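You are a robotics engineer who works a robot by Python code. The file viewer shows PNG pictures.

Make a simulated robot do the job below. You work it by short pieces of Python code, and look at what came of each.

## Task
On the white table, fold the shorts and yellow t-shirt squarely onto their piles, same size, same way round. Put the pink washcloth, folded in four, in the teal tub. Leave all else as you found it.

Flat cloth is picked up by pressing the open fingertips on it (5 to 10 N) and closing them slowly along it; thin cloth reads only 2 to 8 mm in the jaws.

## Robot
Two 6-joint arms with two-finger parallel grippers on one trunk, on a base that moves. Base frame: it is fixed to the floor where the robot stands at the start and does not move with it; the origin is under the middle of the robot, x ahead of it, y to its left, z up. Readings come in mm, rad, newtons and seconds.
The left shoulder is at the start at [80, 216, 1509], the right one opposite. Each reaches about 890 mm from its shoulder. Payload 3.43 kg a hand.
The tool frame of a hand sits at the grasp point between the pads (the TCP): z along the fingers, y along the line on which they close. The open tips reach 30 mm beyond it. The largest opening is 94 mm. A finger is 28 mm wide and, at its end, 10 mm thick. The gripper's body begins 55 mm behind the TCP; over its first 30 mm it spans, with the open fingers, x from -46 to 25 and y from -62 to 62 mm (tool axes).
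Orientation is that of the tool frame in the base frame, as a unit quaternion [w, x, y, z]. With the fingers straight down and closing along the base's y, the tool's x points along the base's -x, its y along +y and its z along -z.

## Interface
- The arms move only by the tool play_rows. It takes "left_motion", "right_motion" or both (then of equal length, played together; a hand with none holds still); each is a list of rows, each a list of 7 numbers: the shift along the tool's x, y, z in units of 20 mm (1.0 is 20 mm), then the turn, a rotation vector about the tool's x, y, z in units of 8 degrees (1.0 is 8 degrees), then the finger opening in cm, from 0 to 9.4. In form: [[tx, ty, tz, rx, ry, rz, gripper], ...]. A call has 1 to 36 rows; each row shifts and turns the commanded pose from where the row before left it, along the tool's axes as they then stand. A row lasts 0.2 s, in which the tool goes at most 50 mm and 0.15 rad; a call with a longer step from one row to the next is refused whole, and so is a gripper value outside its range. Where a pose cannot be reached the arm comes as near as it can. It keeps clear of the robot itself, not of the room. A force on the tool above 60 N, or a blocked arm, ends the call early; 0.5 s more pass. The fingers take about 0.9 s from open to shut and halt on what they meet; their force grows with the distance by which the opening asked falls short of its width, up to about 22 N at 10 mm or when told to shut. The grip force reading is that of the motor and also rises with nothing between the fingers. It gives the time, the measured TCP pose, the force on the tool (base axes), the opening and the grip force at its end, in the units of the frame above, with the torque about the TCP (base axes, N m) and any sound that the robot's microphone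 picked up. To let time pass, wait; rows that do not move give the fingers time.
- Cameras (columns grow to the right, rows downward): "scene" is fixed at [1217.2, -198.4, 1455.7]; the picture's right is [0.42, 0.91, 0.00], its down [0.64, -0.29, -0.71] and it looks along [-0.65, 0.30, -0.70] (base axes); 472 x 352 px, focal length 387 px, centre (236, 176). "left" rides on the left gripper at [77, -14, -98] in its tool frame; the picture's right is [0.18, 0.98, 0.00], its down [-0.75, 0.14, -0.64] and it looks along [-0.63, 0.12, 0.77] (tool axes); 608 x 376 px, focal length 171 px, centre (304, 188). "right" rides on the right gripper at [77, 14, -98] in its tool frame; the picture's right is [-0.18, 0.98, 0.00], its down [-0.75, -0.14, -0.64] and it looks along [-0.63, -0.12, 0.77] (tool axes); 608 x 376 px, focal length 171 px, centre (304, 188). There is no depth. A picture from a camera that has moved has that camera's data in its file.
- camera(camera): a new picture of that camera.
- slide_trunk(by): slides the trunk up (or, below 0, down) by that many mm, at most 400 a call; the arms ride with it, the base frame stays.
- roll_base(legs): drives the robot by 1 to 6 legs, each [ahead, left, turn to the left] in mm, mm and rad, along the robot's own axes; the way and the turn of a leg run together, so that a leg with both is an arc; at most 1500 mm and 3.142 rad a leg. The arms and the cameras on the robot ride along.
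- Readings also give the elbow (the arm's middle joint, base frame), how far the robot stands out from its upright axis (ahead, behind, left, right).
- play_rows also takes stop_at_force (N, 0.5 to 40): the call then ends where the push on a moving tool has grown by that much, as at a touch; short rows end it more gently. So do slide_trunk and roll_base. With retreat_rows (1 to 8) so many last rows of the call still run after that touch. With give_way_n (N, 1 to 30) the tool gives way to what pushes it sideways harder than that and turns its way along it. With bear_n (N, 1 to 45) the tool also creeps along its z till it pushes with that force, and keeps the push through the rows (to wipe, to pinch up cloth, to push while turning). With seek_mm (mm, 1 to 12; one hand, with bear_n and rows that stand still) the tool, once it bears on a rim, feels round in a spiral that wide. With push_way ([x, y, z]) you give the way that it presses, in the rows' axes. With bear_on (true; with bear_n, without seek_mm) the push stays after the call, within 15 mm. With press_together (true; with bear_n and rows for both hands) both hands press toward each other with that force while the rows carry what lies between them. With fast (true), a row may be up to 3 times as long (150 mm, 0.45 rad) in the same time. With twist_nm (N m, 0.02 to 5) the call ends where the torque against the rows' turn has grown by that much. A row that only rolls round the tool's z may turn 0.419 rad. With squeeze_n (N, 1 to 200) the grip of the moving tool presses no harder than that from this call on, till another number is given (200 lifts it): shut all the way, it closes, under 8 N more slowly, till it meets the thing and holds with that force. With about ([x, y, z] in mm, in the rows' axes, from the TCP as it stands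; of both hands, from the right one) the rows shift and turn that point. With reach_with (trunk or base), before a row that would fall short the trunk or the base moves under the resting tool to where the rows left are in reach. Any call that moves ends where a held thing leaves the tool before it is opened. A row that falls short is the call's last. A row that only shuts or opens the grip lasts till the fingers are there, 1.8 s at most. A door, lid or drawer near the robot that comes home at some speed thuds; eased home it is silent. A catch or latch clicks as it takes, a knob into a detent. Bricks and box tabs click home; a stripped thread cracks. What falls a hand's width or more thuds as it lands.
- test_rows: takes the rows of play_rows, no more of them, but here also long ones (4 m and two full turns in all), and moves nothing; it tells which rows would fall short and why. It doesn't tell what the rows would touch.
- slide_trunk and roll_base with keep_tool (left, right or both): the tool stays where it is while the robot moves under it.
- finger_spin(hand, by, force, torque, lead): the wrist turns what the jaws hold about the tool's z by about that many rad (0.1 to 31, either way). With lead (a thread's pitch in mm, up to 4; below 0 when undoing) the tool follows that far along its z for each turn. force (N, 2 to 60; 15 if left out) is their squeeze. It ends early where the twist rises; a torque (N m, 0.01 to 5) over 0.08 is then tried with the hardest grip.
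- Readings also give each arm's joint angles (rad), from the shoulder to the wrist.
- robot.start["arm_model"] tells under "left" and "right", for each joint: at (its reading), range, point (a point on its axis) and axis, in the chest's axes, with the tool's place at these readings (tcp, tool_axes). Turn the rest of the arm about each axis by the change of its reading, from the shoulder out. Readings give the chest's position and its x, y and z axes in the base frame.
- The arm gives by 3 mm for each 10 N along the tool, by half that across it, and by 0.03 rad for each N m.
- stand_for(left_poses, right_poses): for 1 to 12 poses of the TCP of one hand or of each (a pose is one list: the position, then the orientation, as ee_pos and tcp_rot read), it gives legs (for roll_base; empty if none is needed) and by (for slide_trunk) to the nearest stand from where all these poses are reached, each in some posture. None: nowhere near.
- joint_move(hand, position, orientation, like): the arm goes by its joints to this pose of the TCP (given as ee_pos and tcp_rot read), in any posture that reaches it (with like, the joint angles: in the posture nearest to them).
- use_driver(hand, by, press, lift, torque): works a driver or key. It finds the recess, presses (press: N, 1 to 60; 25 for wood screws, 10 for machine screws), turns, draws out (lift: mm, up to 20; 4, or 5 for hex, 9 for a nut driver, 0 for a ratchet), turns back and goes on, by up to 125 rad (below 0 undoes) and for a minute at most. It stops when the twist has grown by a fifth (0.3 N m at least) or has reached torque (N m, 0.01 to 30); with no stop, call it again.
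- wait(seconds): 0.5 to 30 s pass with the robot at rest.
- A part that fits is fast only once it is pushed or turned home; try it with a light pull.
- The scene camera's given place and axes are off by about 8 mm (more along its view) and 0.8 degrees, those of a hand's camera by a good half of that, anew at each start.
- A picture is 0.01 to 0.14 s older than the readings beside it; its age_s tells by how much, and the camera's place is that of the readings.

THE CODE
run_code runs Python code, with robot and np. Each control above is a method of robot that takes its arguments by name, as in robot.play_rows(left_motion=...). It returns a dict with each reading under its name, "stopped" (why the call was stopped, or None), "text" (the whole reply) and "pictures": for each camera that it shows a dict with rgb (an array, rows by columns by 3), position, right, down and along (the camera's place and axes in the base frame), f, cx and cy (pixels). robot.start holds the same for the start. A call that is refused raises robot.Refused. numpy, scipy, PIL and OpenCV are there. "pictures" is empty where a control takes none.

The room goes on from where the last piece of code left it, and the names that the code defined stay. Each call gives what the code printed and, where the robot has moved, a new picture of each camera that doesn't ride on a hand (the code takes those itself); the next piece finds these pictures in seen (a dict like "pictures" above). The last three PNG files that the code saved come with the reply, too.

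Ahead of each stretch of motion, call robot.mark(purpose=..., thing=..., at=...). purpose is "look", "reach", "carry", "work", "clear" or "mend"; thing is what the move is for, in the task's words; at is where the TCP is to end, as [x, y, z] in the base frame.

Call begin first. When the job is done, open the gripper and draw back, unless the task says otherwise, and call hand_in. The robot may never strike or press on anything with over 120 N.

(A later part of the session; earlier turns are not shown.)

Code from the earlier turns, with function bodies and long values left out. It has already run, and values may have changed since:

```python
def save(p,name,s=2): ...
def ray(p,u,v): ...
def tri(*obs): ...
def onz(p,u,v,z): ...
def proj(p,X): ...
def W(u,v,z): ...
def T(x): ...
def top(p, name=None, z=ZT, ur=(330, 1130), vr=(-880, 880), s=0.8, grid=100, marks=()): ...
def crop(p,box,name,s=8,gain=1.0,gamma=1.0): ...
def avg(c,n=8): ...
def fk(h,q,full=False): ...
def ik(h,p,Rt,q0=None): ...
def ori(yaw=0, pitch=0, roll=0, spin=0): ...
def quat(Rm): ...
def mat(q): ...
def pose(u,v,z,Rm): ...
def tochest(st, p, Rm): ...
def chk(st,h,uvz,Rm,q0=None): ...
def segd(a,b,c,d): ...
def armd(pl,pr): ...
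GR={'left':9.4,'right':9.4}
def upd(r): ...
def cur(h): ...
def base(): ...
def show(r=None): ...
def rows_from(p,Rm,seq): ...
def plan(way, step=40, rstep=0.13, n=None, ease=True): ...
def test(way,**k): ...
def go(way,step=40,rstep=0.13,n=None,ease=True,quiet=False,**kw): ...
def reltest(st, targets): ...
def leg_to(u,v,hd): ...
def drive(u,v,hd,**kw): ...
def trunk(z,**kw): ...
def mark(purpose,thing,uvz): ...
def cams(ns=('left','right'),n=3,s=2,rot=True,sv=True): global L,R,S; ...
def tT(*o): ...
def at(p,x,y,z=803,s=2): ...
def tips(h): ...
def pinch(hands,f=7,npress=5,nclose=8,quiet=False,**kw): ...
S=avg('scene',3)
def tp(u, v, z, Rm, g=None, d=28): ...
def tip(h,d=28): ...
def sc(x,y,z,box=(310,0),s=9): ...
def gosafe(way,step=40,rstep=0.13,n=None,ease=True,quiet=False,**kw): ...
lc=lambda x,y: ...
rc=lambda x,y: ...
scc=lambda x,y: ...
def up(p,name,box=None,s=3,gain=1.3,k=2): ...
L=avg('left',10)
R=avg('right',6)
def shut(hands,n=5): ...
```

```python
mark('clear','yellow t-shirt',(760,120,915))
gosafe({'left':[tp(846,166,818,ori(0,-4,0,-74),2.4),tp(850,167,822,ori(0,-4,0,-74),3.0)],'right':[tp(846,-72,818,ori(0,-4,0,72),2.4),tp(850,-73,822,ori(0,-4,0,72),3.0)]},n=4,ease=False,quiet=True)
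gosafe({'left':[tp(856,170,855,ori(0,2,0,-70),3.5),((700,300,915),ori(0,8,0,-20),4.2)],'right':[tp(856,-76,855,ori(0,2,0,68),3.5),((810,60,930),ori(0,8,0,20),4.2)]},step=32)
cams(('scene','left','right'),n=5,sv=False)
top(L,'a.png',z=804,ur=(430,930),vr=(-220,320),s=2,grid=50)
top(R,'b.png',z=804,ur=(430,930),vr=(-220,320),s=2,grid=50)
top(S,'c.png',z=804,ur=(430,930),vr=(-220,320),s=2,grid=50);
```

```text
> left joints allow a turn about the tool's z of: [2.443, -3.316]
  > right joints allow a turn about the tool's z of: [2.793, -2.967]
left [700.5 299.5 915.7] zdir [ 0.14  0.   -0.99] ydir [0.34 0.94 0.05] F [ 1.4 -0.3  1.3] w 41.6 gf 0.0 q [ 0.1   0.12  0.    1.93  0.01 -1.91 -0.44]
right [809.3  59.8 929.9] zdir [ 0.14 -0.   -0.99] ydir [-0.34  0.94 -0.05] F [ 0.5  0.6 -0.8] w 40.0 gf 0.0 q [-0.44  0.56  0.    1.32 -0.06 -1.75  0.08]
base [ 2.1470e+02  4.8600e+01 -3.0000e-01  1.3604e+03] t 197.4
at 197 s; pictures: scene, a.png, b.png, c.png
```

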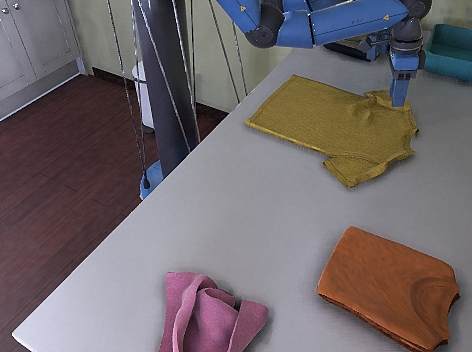

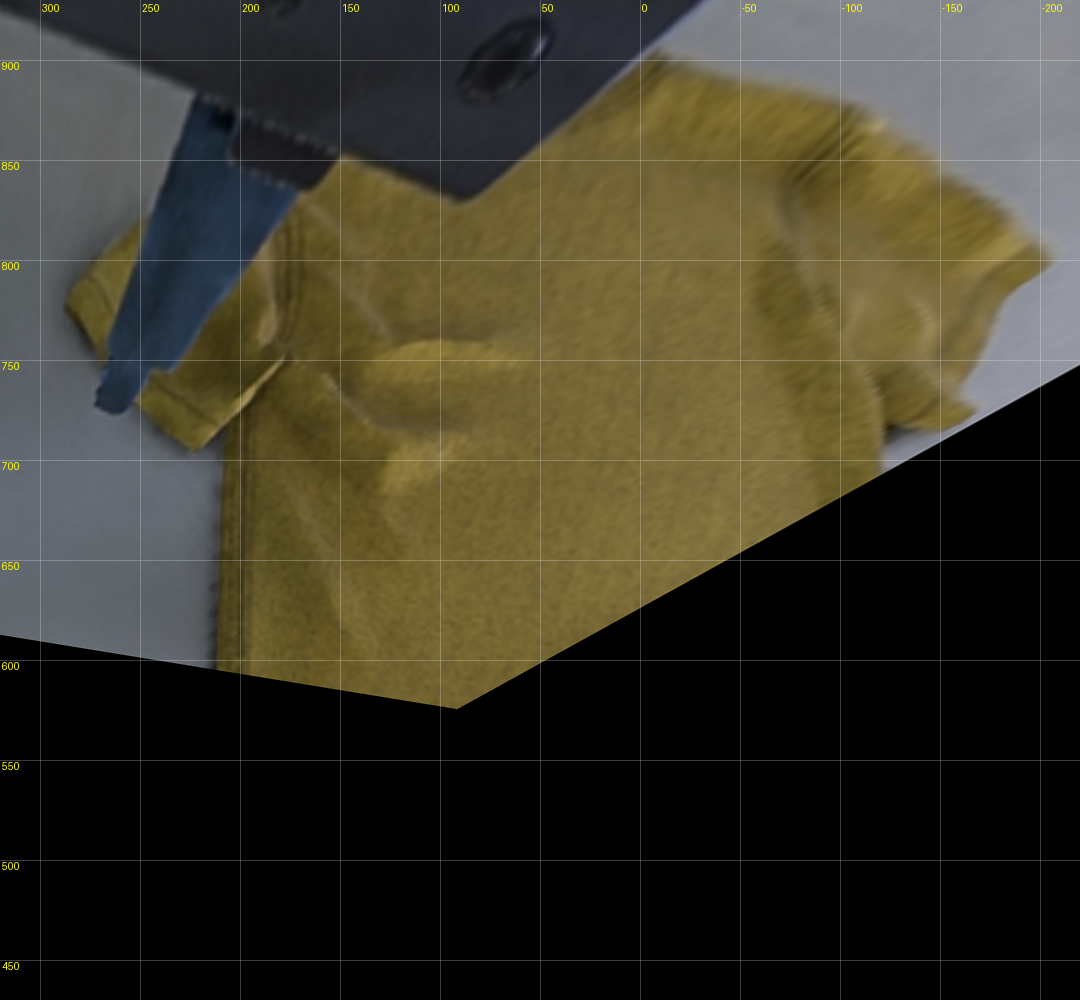

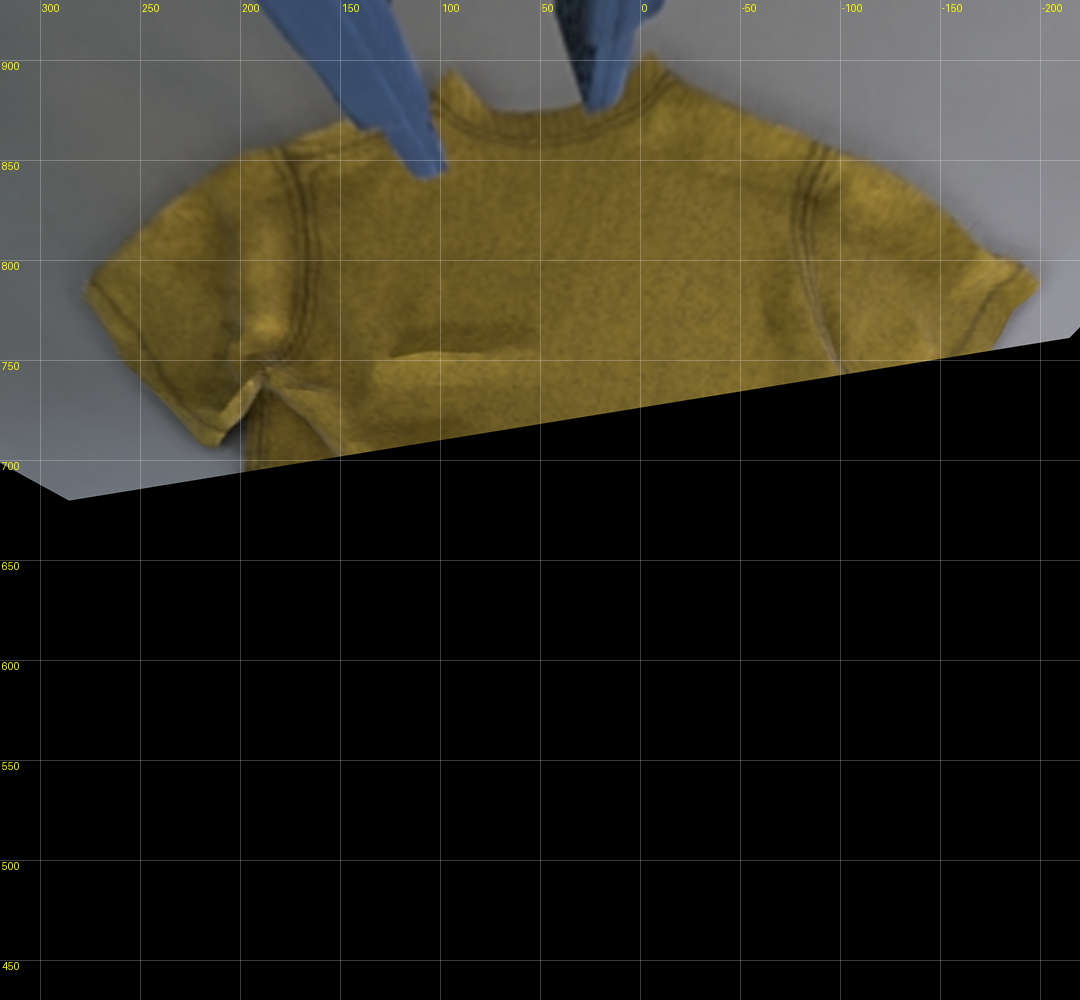

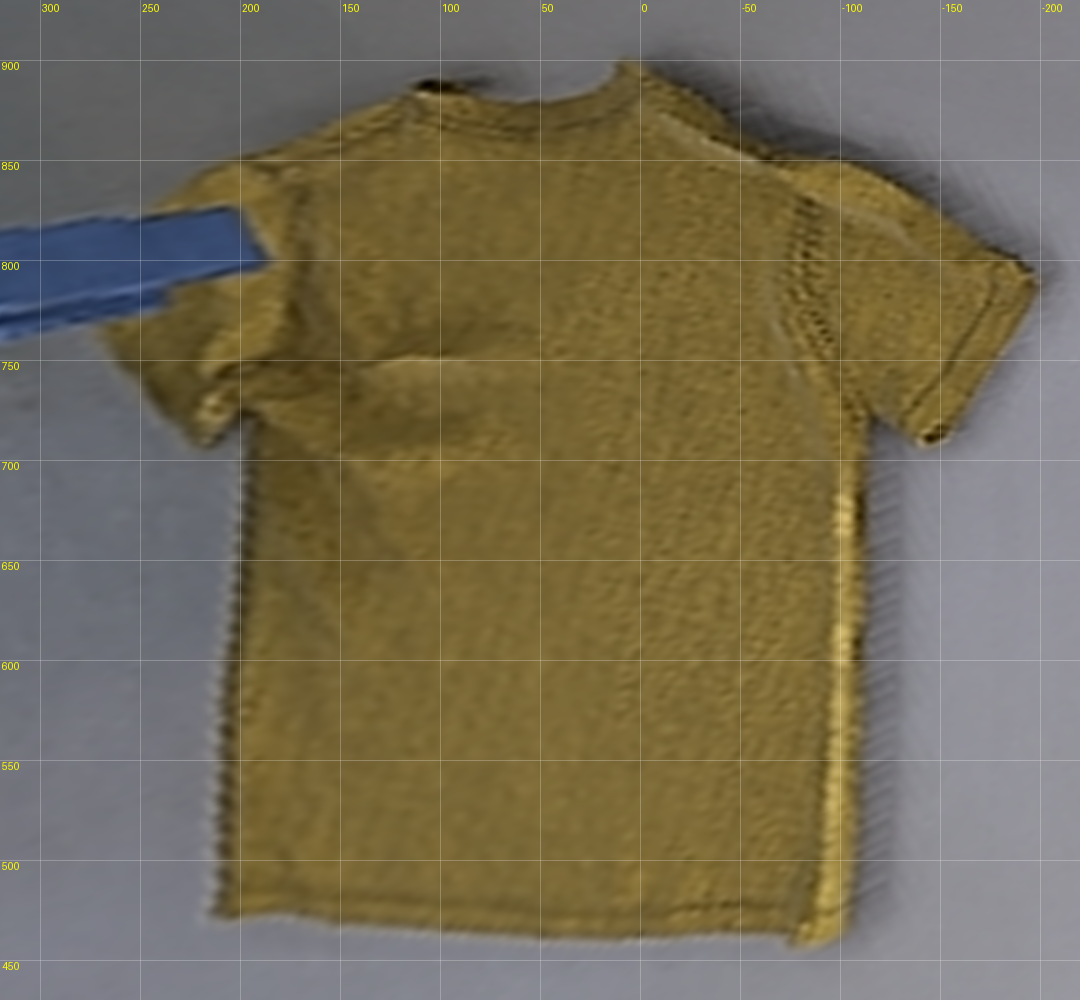

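```python
mark('reach','yellow t-shirt',(780,268,870))
drive(225,-65,30)
gosafe({'left':[((494,200,872),ori(0,0),4.2)],'right':[((779,268,872),ori(0,3),4.2)]},step=30)
cams(('scene','left','right'),n=4,sv=False)
top(L,'a.png',z=804,ur=(430,630),vr=(60,300),s=3,grid=20,marks=tips('left'))
top(R,'b.png',z=806,ur=(680,900),vr=(100,340),s=3,grid=20,marks=tips('right'));
```

```text
left [523.3 393.1 915.4] zdir [ 0.12  0.07 -0.99] ydir [-0.17  0.98  0.05] F [ 0.5 -1.1  0.4] w 41.6 gf 0.0 q [ 0.09  0.12  0.    1.93  0.01 -1.91 -0.44]
right [735.7 237.9 929.9] zdir [ 0.12  0.07 -0.99] ydir [-0.76  0.65 -0.05] F [-0.6 -0.7 -1. ] w 40.0 gf 0.1 q [-0.44  0.56  0.    1.32 -0.06 -1.75  0.07]
base [ 222.6  -63.1   29.1 1360.3] t 199.5
  > left joints allow a turn about the tool's z of: [2.793, -2.967]
  > right joints allow a turn about the tool's z of: [2.094, -3.84]
left [494.9 199.9 871.7] zdir [ 0.    0.01 -1.  ] ydir [-0.    1.    0.01] F [ 0.8 -0.1  1.9] w 41.6 gf 0.0 q [-0.39 -0.1   0.    2.05 -0.01 -1.94 -0.12]
right [779.2 266.2 872.3] zdir [ 0.05 -0.   -1.  ] ydir [-0.  1. -0.] F [-0.8 -0.2  0.2] w 40.0 gf 0.2 q [-0.4   0.84  0.    0.63 -0.04 -1.44  0.92]
base [ 223.   -64.5   29.1 1360.4] t 202.2
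at 202 s; pictures: scene, a.png, b.png
```

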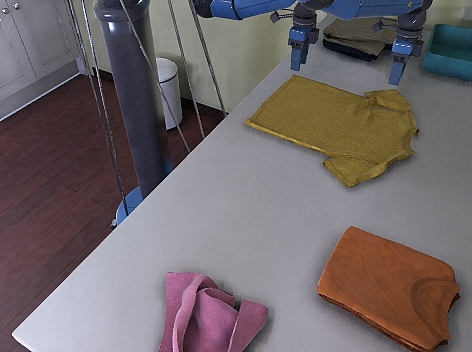

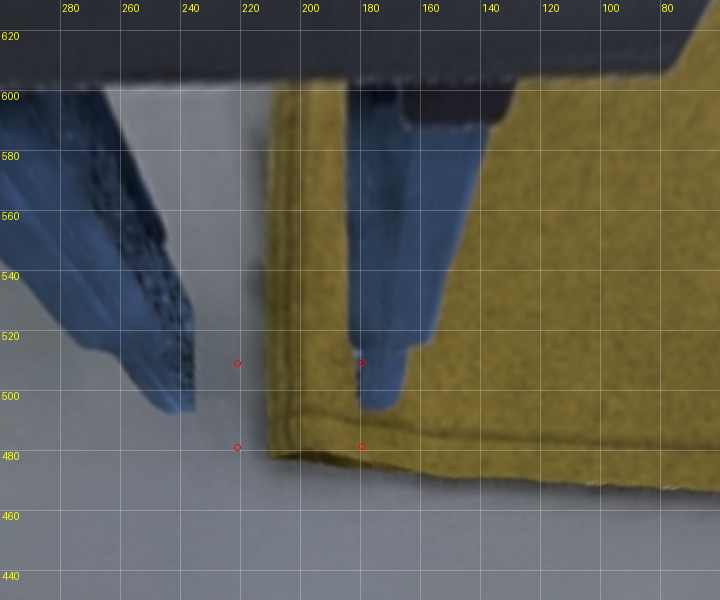

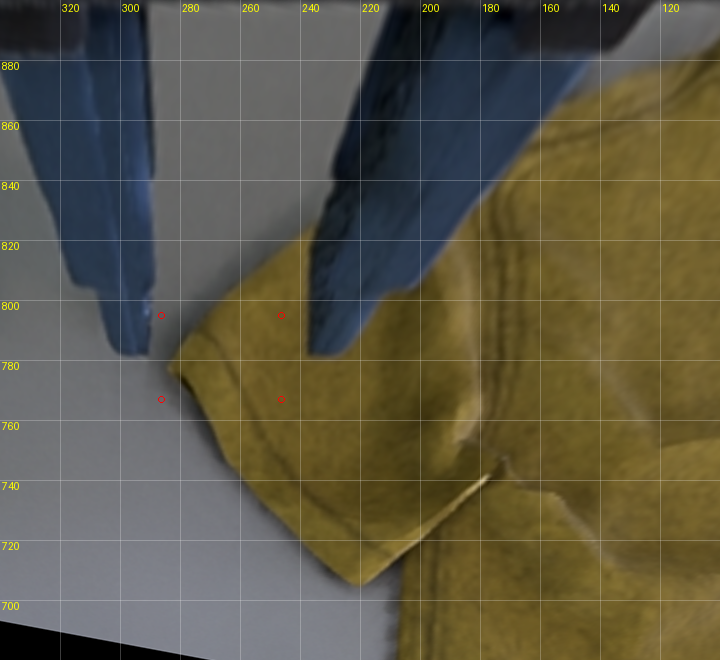

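```python
def pinch(hands,f=6,npress=3,nclose=7,shift={},quiet=False,**kw):
    o={}
    for h in hands:
        g=GR[h];s=shift.get(h,0)/20/nclose
        o[h+'_motion']=[[0,0,0,0,0,0,g]]*npress+[[0,s,0,0,0,0,float(a)] for a in np.linspace(g,0,nclose+1)[1:]]+[[0,0,0,0,0,0,0]]*2
    r=upd(robot.play_rows(**o,bear_n=f,**kw))
    for h in hands: GR[h]=0
    if not quiet: show(r)
    return r
gosafe({'left':[((496,198,835),None,4.2)],'right':[((776,267,835),None,4.2)]},step=18,quiet=True)
pinch(['left','right'],shift={'left':-15,'right':-15})
cams(('scene','left','right'),n=3)
top(S,'scene.png',z=804,ur=(430,930),vr=(-220,320),s=2,grid=50);
```

```text
> right hand out of reach, approached as far as the arm can: row 1 (row 1: the arm is stretched; short by 0.0 mm and 0.0 rad)
  > left joints allow a turn about the tool's z of: [2.793, -2.967]
  > right joints allow a turn about the tool's z of: [1.92, -3.84]
left [495.5 198.1 834.4] zdir [ 0.    0.01 -1.  ] ydir [-0.    1.    0.01] F [-0.8  0.3  1.5] w 41.6 gf 0.0 q [-0.4  -0.12  0.    1.95 -0.   -1.82 -0.11]
right [775.  265.8 834.2] zdir [ 0.05 -0.   -1.  ] ydir [ 0.  1. -0.] F [-0.4  2.4 -1.1] w 40.0 gf 0.0 q [-0.41  0.98  0.    0.22 -0.04 -1.17  0.94]
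base [ 223.   -64.5   29.1 1360.1] t 204.2
at 204 s; pictures: scene, left.png, right.png, scene.png
```

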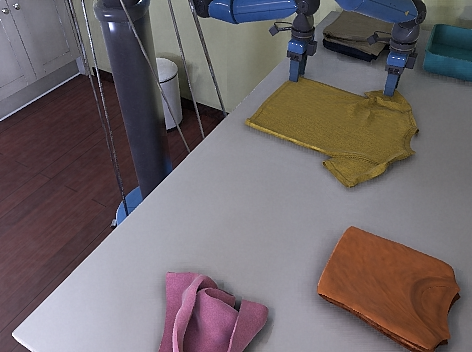

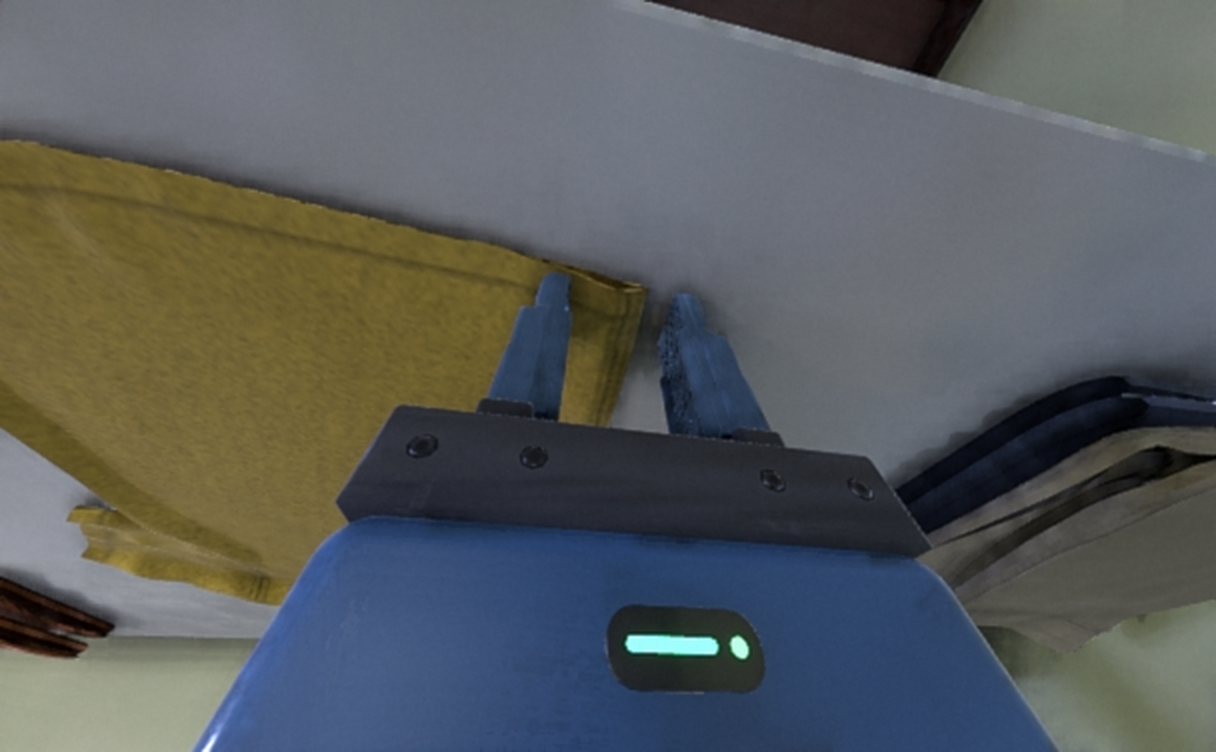

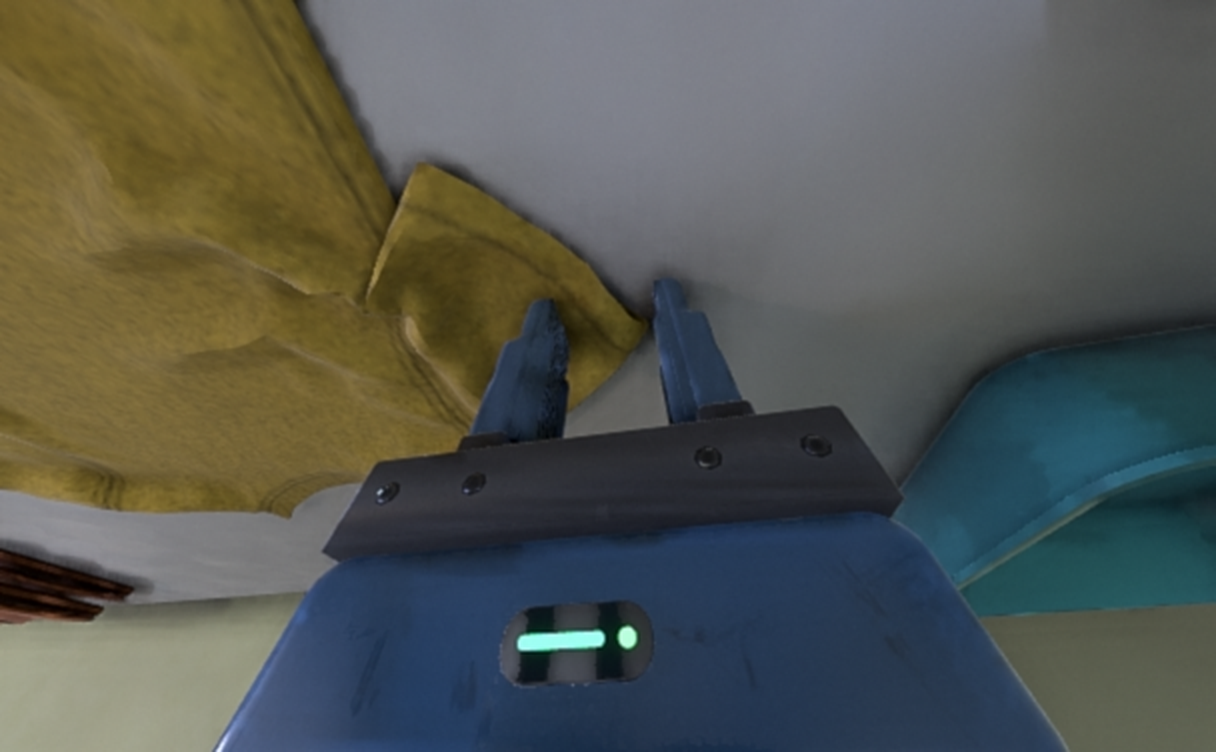

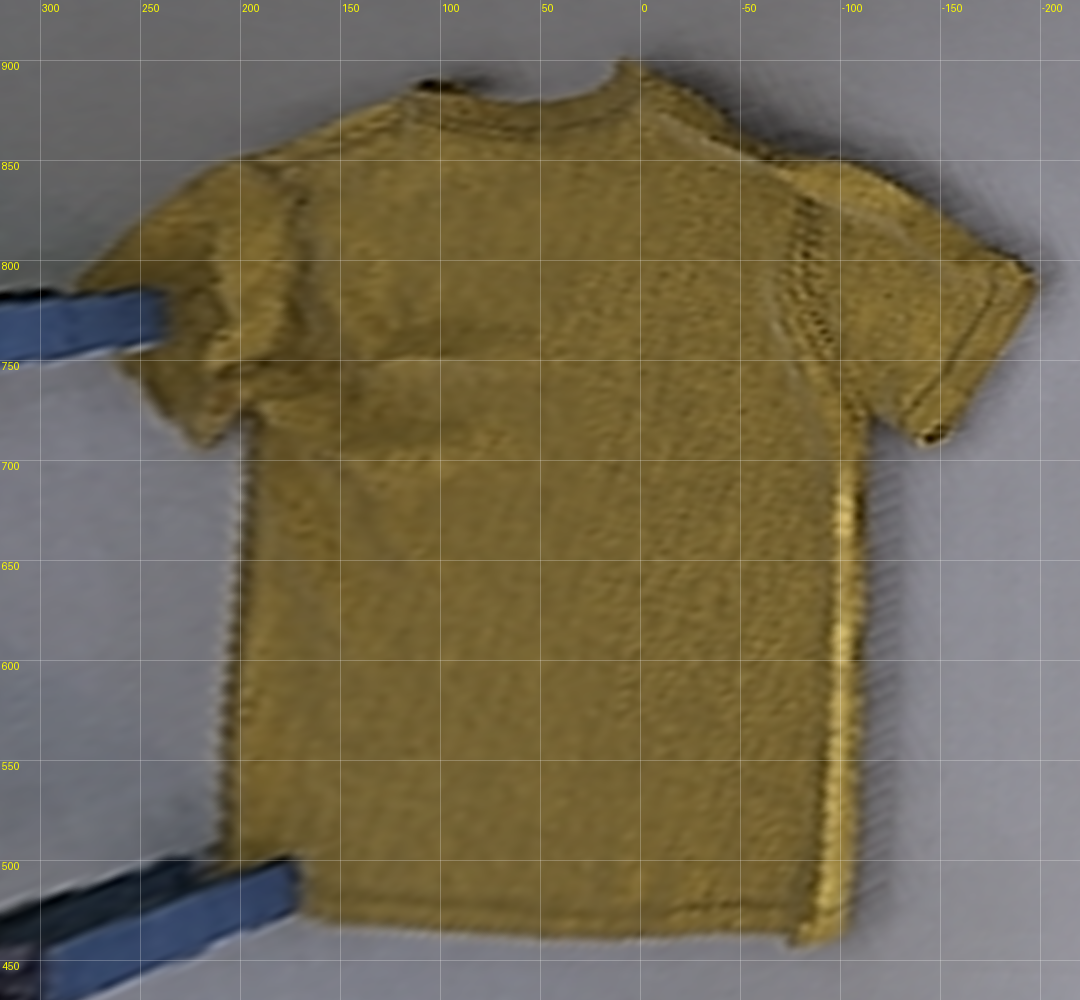

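```python
GR['left']=GR['right']=4.2
upd(robot.slide_trunk(by=-25,keep_tool='both'))
pinch(['left','right'],shift={'left':-15,'right':-15})
cams(('scene','left','right'),n=3)
top(S,'scene.png',z=804,ur=(430,930),vr=(-220,320),s=2,grid=50);
```

```text
> left joints allow a turn about the tool's z of: [2.793, -2.967]
  > right joints allow a turn about the tool's z of: [2.094, -3.84]
left [495.8 183.1 832.2] zdir [ 0. -0. -1.] ydir [-0.  1. -0.] F [0.4 2.9 5. ] w 7.2 gf 2.7 q [-0.44 -0.11  0.    2.    0.   -1.89 -0.06]
right [775.4 253.4 832.3] zdir [ 0.06  0.   -1.  ] ydir [0. 1. 0.] F [-1.6  2.   6.2] w 3.2 gf 21.5 q [-0.4   0.78  0.    0.69 -0.04 -1.43  0.91]
base [ 221.9  -65.    29.1 1336.3] t 210.5
at 211 s; pictures: scene, left.png, right.png, scene.png
```

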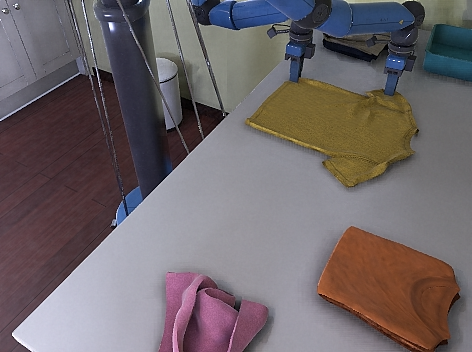

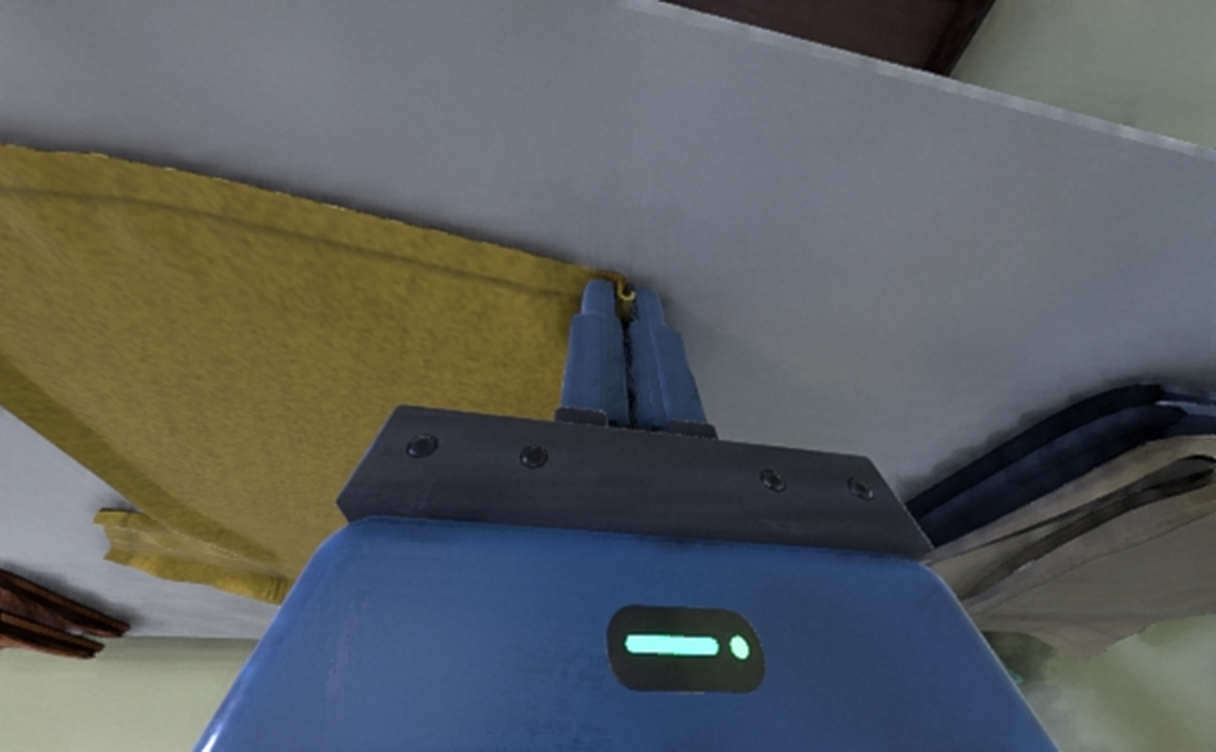

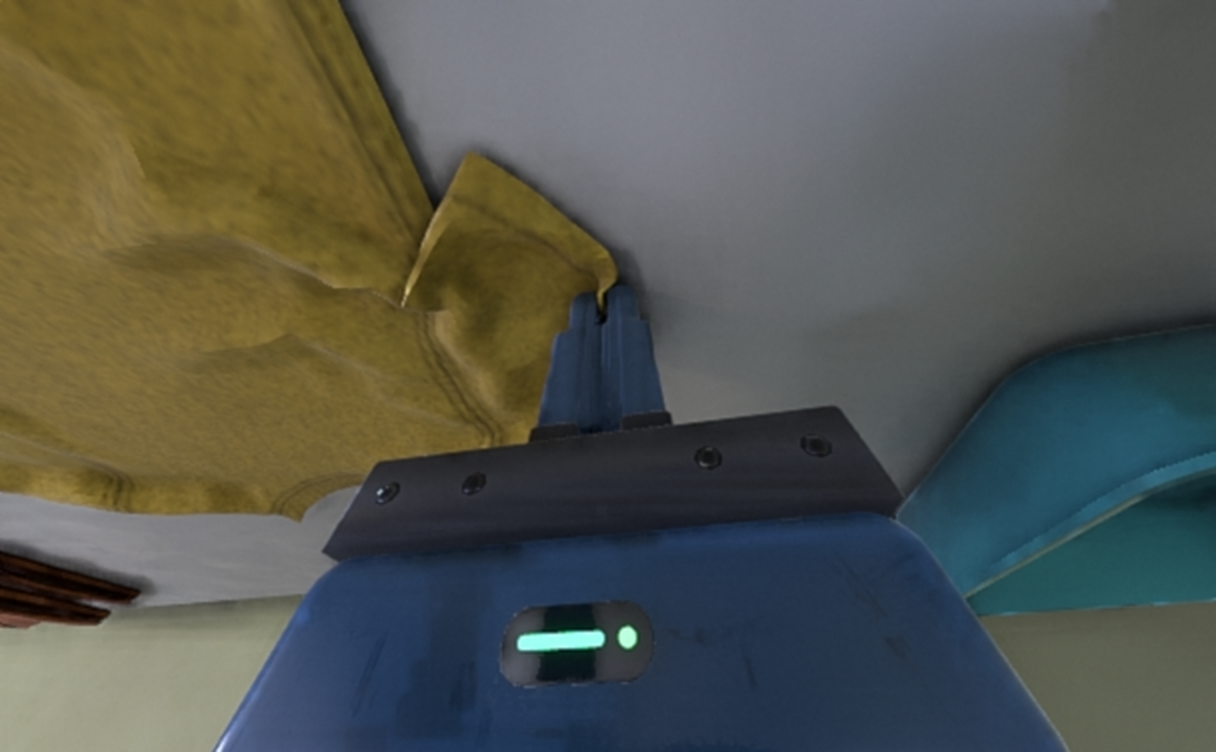

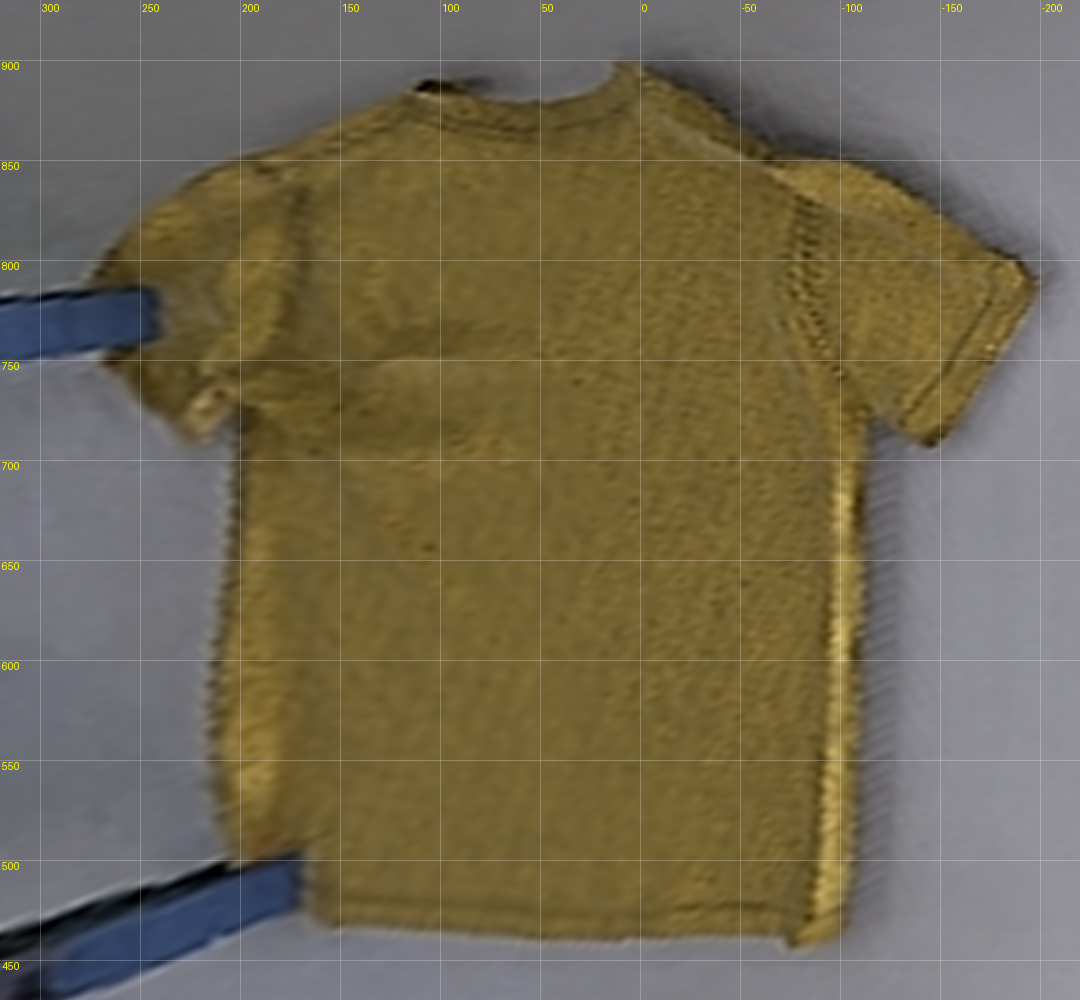

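```python
def foldway(u0,v0,u1,vline,vend,zend,pitch,roll,hs=0.95,z0=803):
    r=abs(v0-vline);sg=np.sign(v0-vline);out=[]
    for th,k in [(40,.15),(90,.45),(140,.8)]:
        c=np.cos(np.radians(th));rr=r if c>0 else abs(vend-vline)
        out.append(tp(u0+(u1-u0)*th/180,vline+sg*rr*c*0.97,z0+max(r*hs*np.sin(np.radians(th)),(zend-z0)*(th>90)+4),ori(0,pitch*np.sin(np.radians(th))+pitch*.3*k,roll*k)))
    out.append(tp(u1,vend,zend,ori(0,pitch*.3,roll)))
    return out
for rl in (25,15,5,0):
    w={'left':foldway(496,183,495,144,105,817,10,rl),'right':foldway(777,253,772,138,27,818,10,35)}
    print(rl,end=' ');test(w,step=22)
```

```text
25 18 rows: every row is in reach
15 18 rows: every row is in reach
5 18 rows: every row is in reach
0 18 rows: every row is in reach
at 211 s; pictures: scene
```

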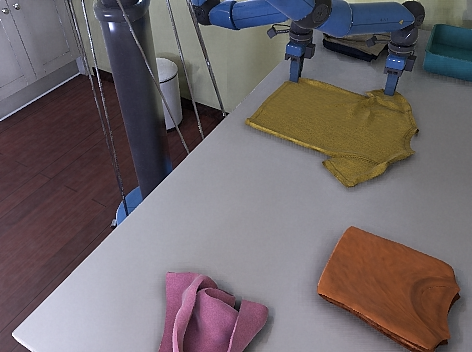

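```python
mark('work','yellow t-shirt',(772,15,842))
w={'left':foldway(496,183,495,144,105,817,10,30),'right':foldway(777,253,772,138,27,818,10,35)}
gosafe(w,step=22)
cams(('scene','left','right'),n=3)
top(S,'scene.png',z=808,ur=(430,930),vr=(-220,320),s=2,grid=50);
```

```text
> left joints allow a turn about the tool's z of: [3.316, -2.618]
  > right joints allow a turn about the tool's z of: [2.618, -3.316]
left [494.   91.5 839.1] zdir [ 0.05  0.5  -0.86] ydir [-0.03  0.87  0.5 ] F [0.3 1.6 0.8] w 3.2 gf 20.4 q [-1.04 -0.03  0.    1.85 -0.53 -2.    0.36]
right [771.7  11.  837. ] zdir [ 0.04  0.57 -0.82] ydir [-0.02  0.82  0.57] F [-0.   1.4 -0.4] w 3.2 gf 21.8 q [ 0.22  0.07  0.    1.7   0.56 -1.54  0.33]
base [ 222.9  -64.7   29.1 1336.3] t 215.2
at 217 s; pictures: scene, left.png, right.png, scene.png
```

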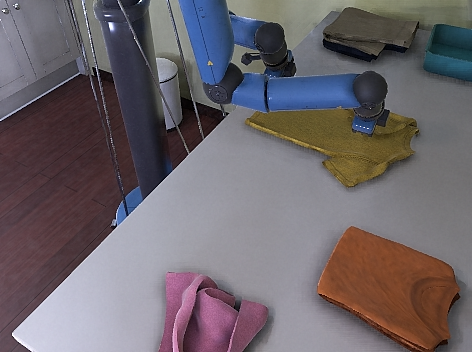

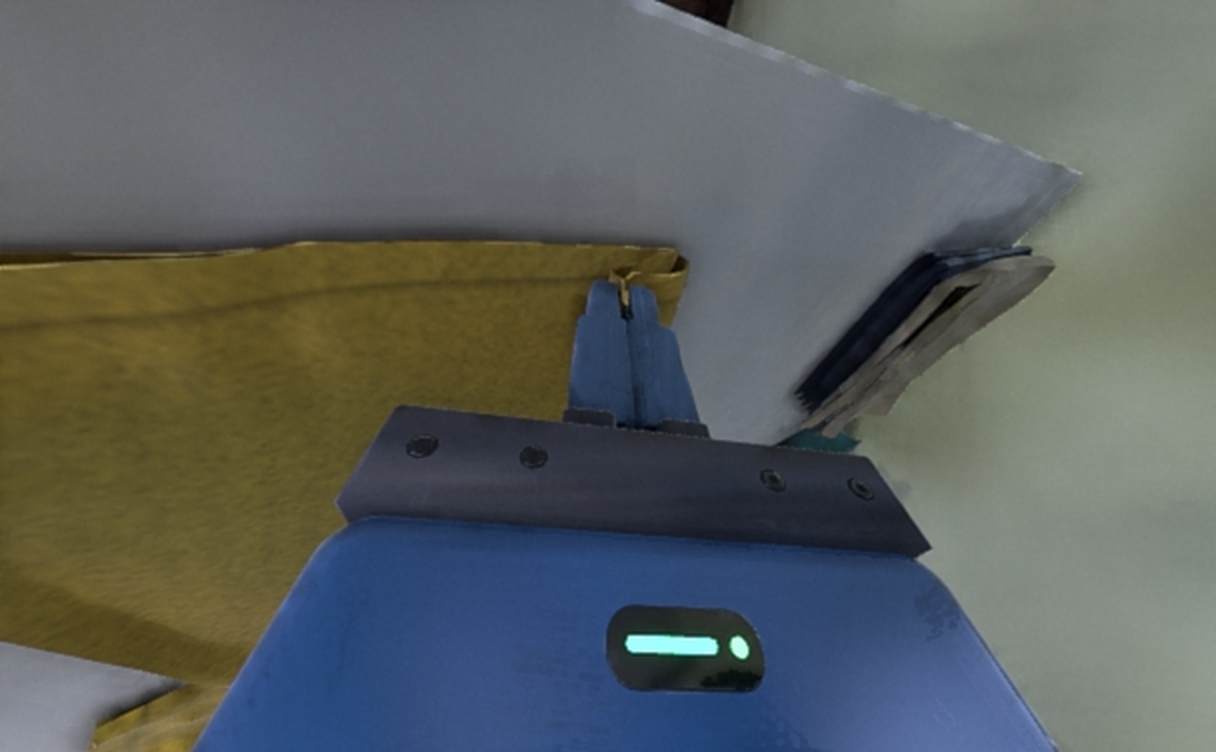

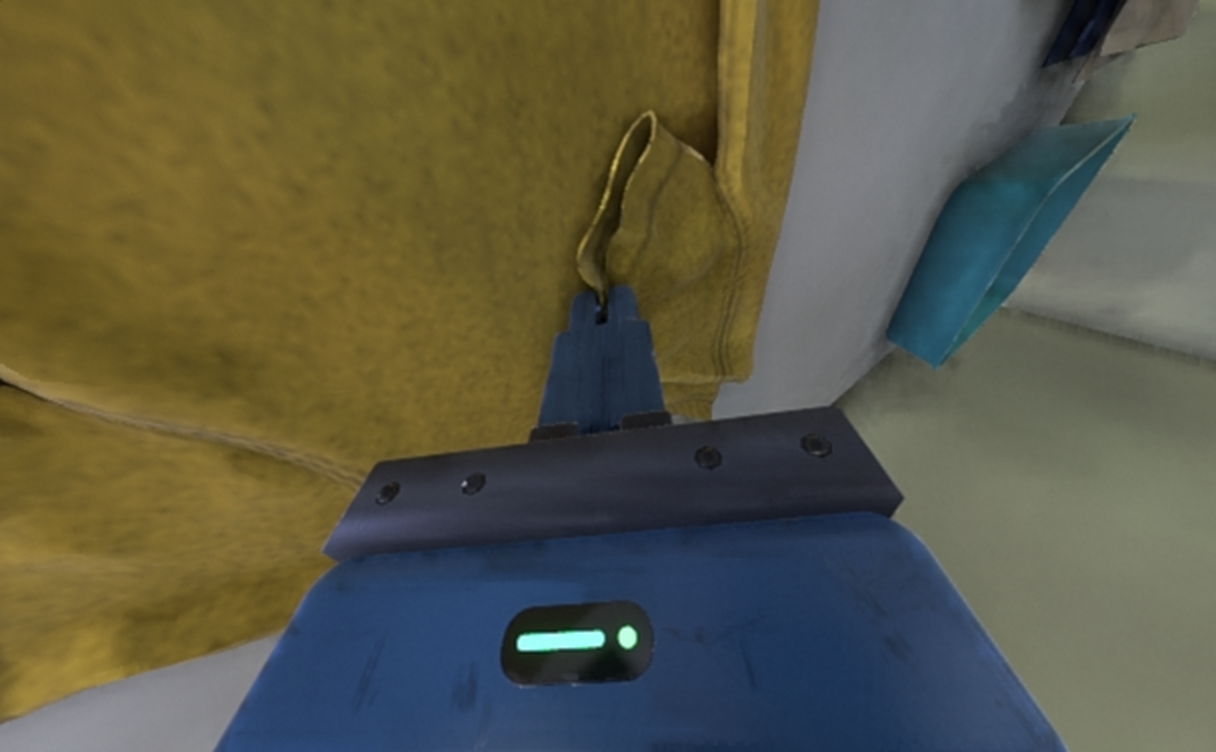

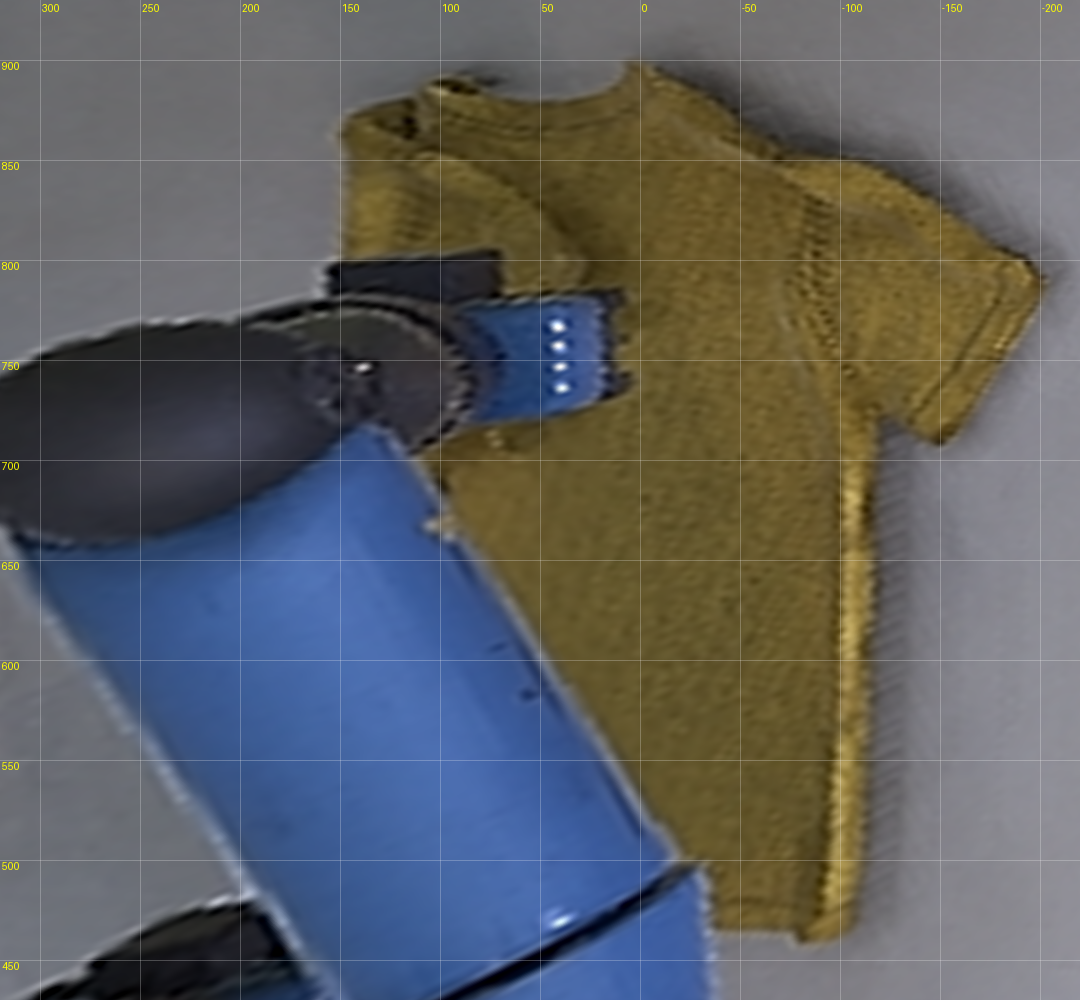

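```python
for z in (806,812):
    print(z,at(R,752,378,z),at(R,790,190,z),at(R,818,0,z),at(L,688,265,z),at(L,676,325,z))
print(tT((R,376,189),(S,*proj(S,W(868,150,808)))))
```

```text
806 [889.4 151.4 806. ] [754.4 158.  806. ] [684.  154.2 806. ] [473.6 147.4 806. ] [508.6 155.9 806. ]
812 [879.1 141.9 812. ] [751.1 148.2 812. ] [684.3 144.6 812. ] [470.2 140.7 812. ] [503.2 148.7 812. ]
(array([868. , 132.1, 818.8]), [0.5, 0.5])
at 217 s; pictures: none, as the robot has not moved
```

```python
gosafe({'left':[tp(494,98,814,ori(0,3,28),0),tp(494,97,815,ori(0,3,28),0),tp(494,94,820,ori(0,3,26),2.6)],'right':[tp(772,13,816,ori(0,3,35),0),tp(772,12,817,ori(0,3,35),0),tp(772,9,822,ori(0,3,35),2.6)]},n=7,ease=False,quiet=True)
mark('clear','yellow t-shirt',(500,90,900))
gosafe({'left':[tp(495,80,845,ori(0,8,12),3.2),((505,120,905),ori(0,14,0),4.2)],'right':[tp(772,-12,848,ori(0,3,25),3.2),((790,10,910),ori(0,6,0),4.2)]},step=28)
cams(('scene','left','right'),n=4,sv=False)
top(L,'a.png',z=806,ur=(430,930),vr=(-220,220),s=2,grid=50)
top(R,'b.png',z=808,ur=(430,930),vr=(-220,220),s=2,grid=50)
top(S,'c.png',z=806,ur=(430,930),vr=(-220,220),s=2,grid=50);
```

```text
> left joints allow a turn about the tool's z of: [3.142, -2.793]
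  > right joints allow a turn about the tool's z of: [2.443, -3.491]
left [504.2 118.4 907.3] zdir [ 0.24  0.   -0.97] ydir [-0.  1.  0.] F [0.2 1.  1.6] w 42.4 gf 0.0 q [-0.68 -0.15  0.    2.27 -0.05 -1.88  0.15]
right [789.5  10.1 910.8] zdir [ 0.1   0.   -0.99] ydir [-0.  1.  0.] F [-0.4 -0.1 -0.9] w 42.4 gf 0.1 q [-0.03  0.28  0.    1.78 -0.05 -1.97  0.52]
base [ 222.9  -64.7   29.1 1336.3] t 220.5
at 221 s; pictures: scene, a.png, b.png, c.png
```

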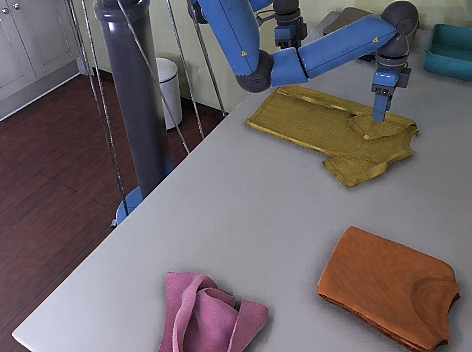

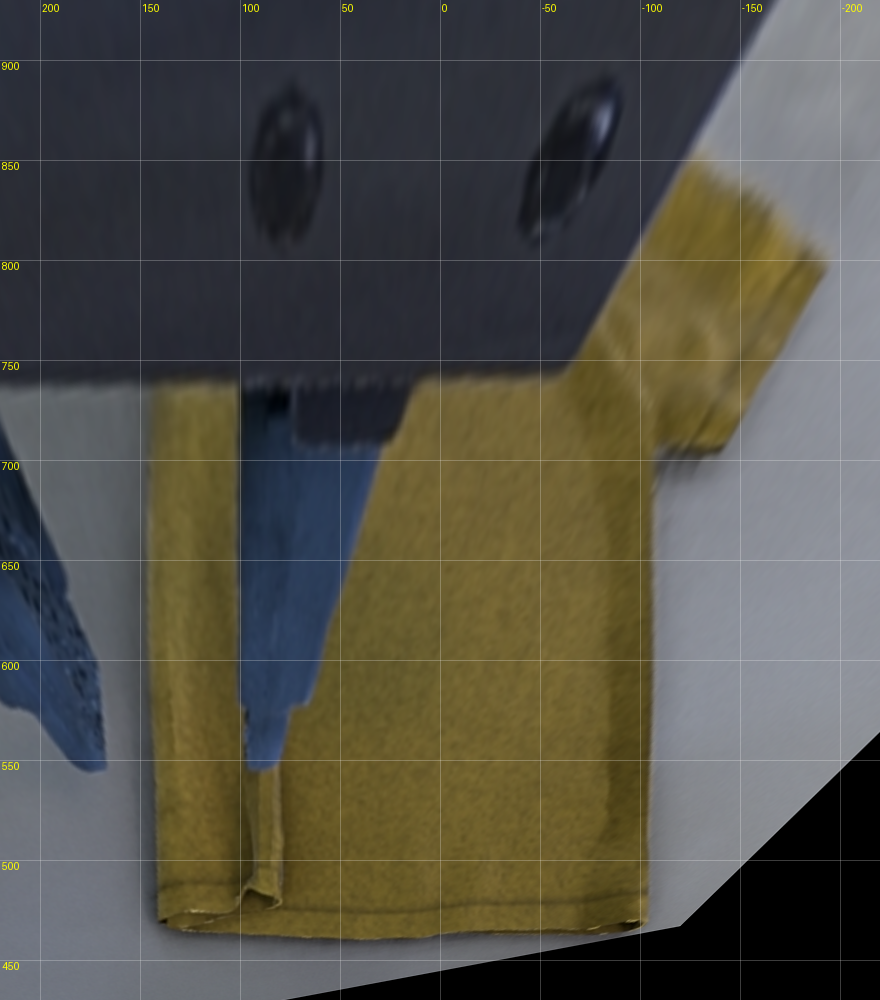

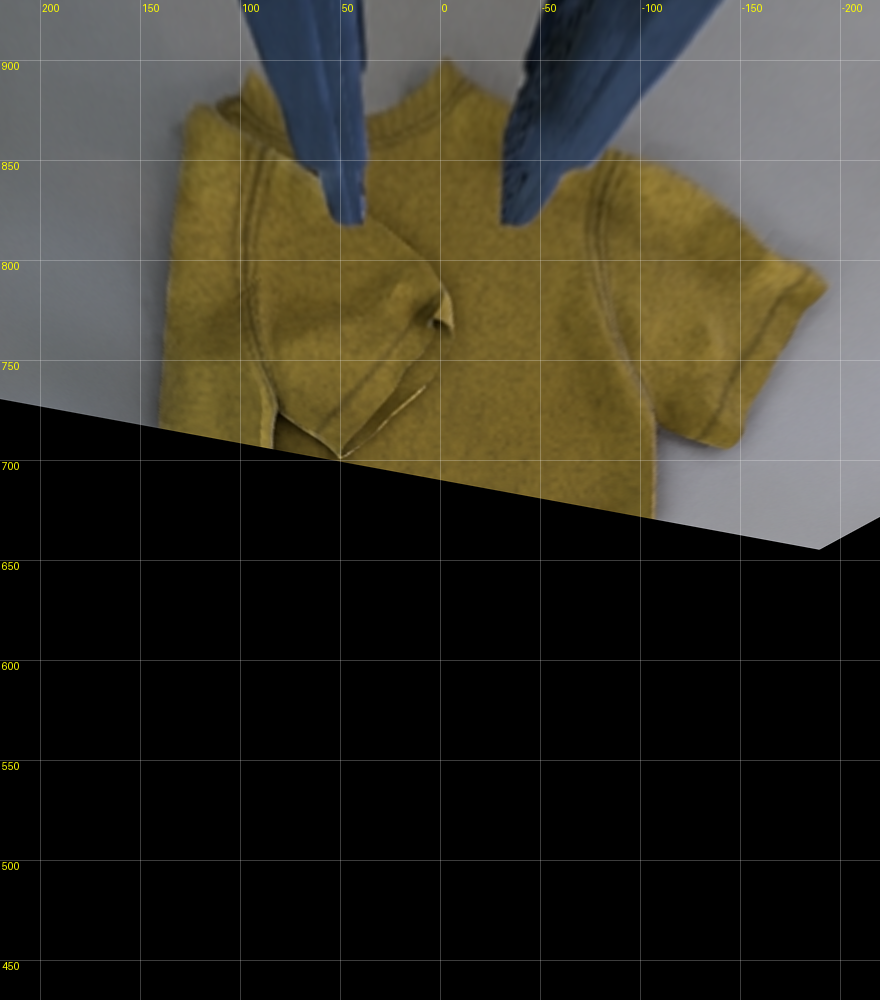

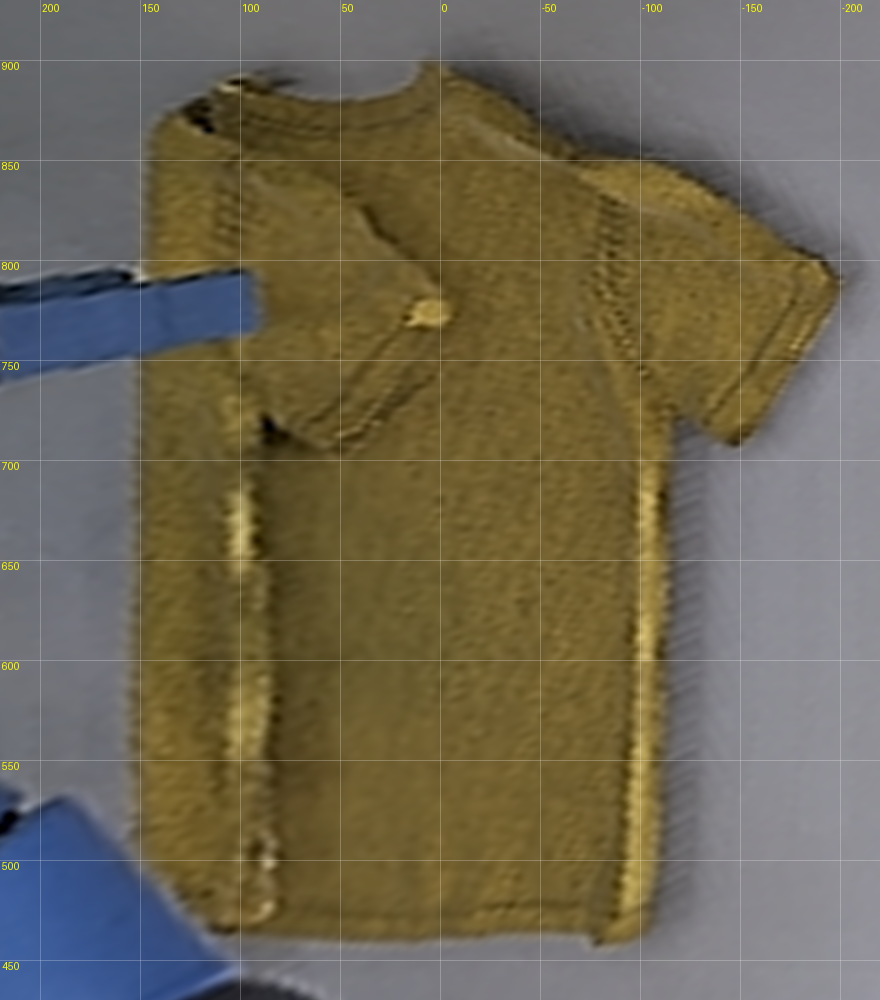

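```python
for bv in (-205,-225,-245):
    st=(228,bv,29,1336)
    print(bv,reltest(st,{'left':[((488,-91,830),ori(0,0))],'right':[((784,-179,830),ori(0,3))]})[:120])
    for rl in (-15,-30):
        print('   ',rl,reltest(st,{'left':[tp(490,6,815,ori(0,3,-28))[:2]],'right':[tp(784,92,822,ori(0,15,rl))[:2]]})[:120])
```

```text
-205 every row is in reach
    -15 every row is in reach
    -30 right hand would fall short: row 1 (row 1: the arm is stretched; short by 36.0 mm and 0.087 rad; the last pose is in rea
-225 every row is in reach
    -15 every row is in reach
    -30 right hand would fall short: row 1 (row 1: the arm is stretched; short by 50.0 mm and 0.105 rad; the last pose is in rea
-245 every row is in reach
    -15 right hand would fall short: row 1 (row 1: the arm is stretched; short by 18.0 mm and 0.017 rad; the last pose is in rea
    -30 right hand would fall short: row 1 (row 1: the arm is stretched; short by 65.0 mm and 0.122 rad; no clear posture reache
at 221 s; pictures: scene
```

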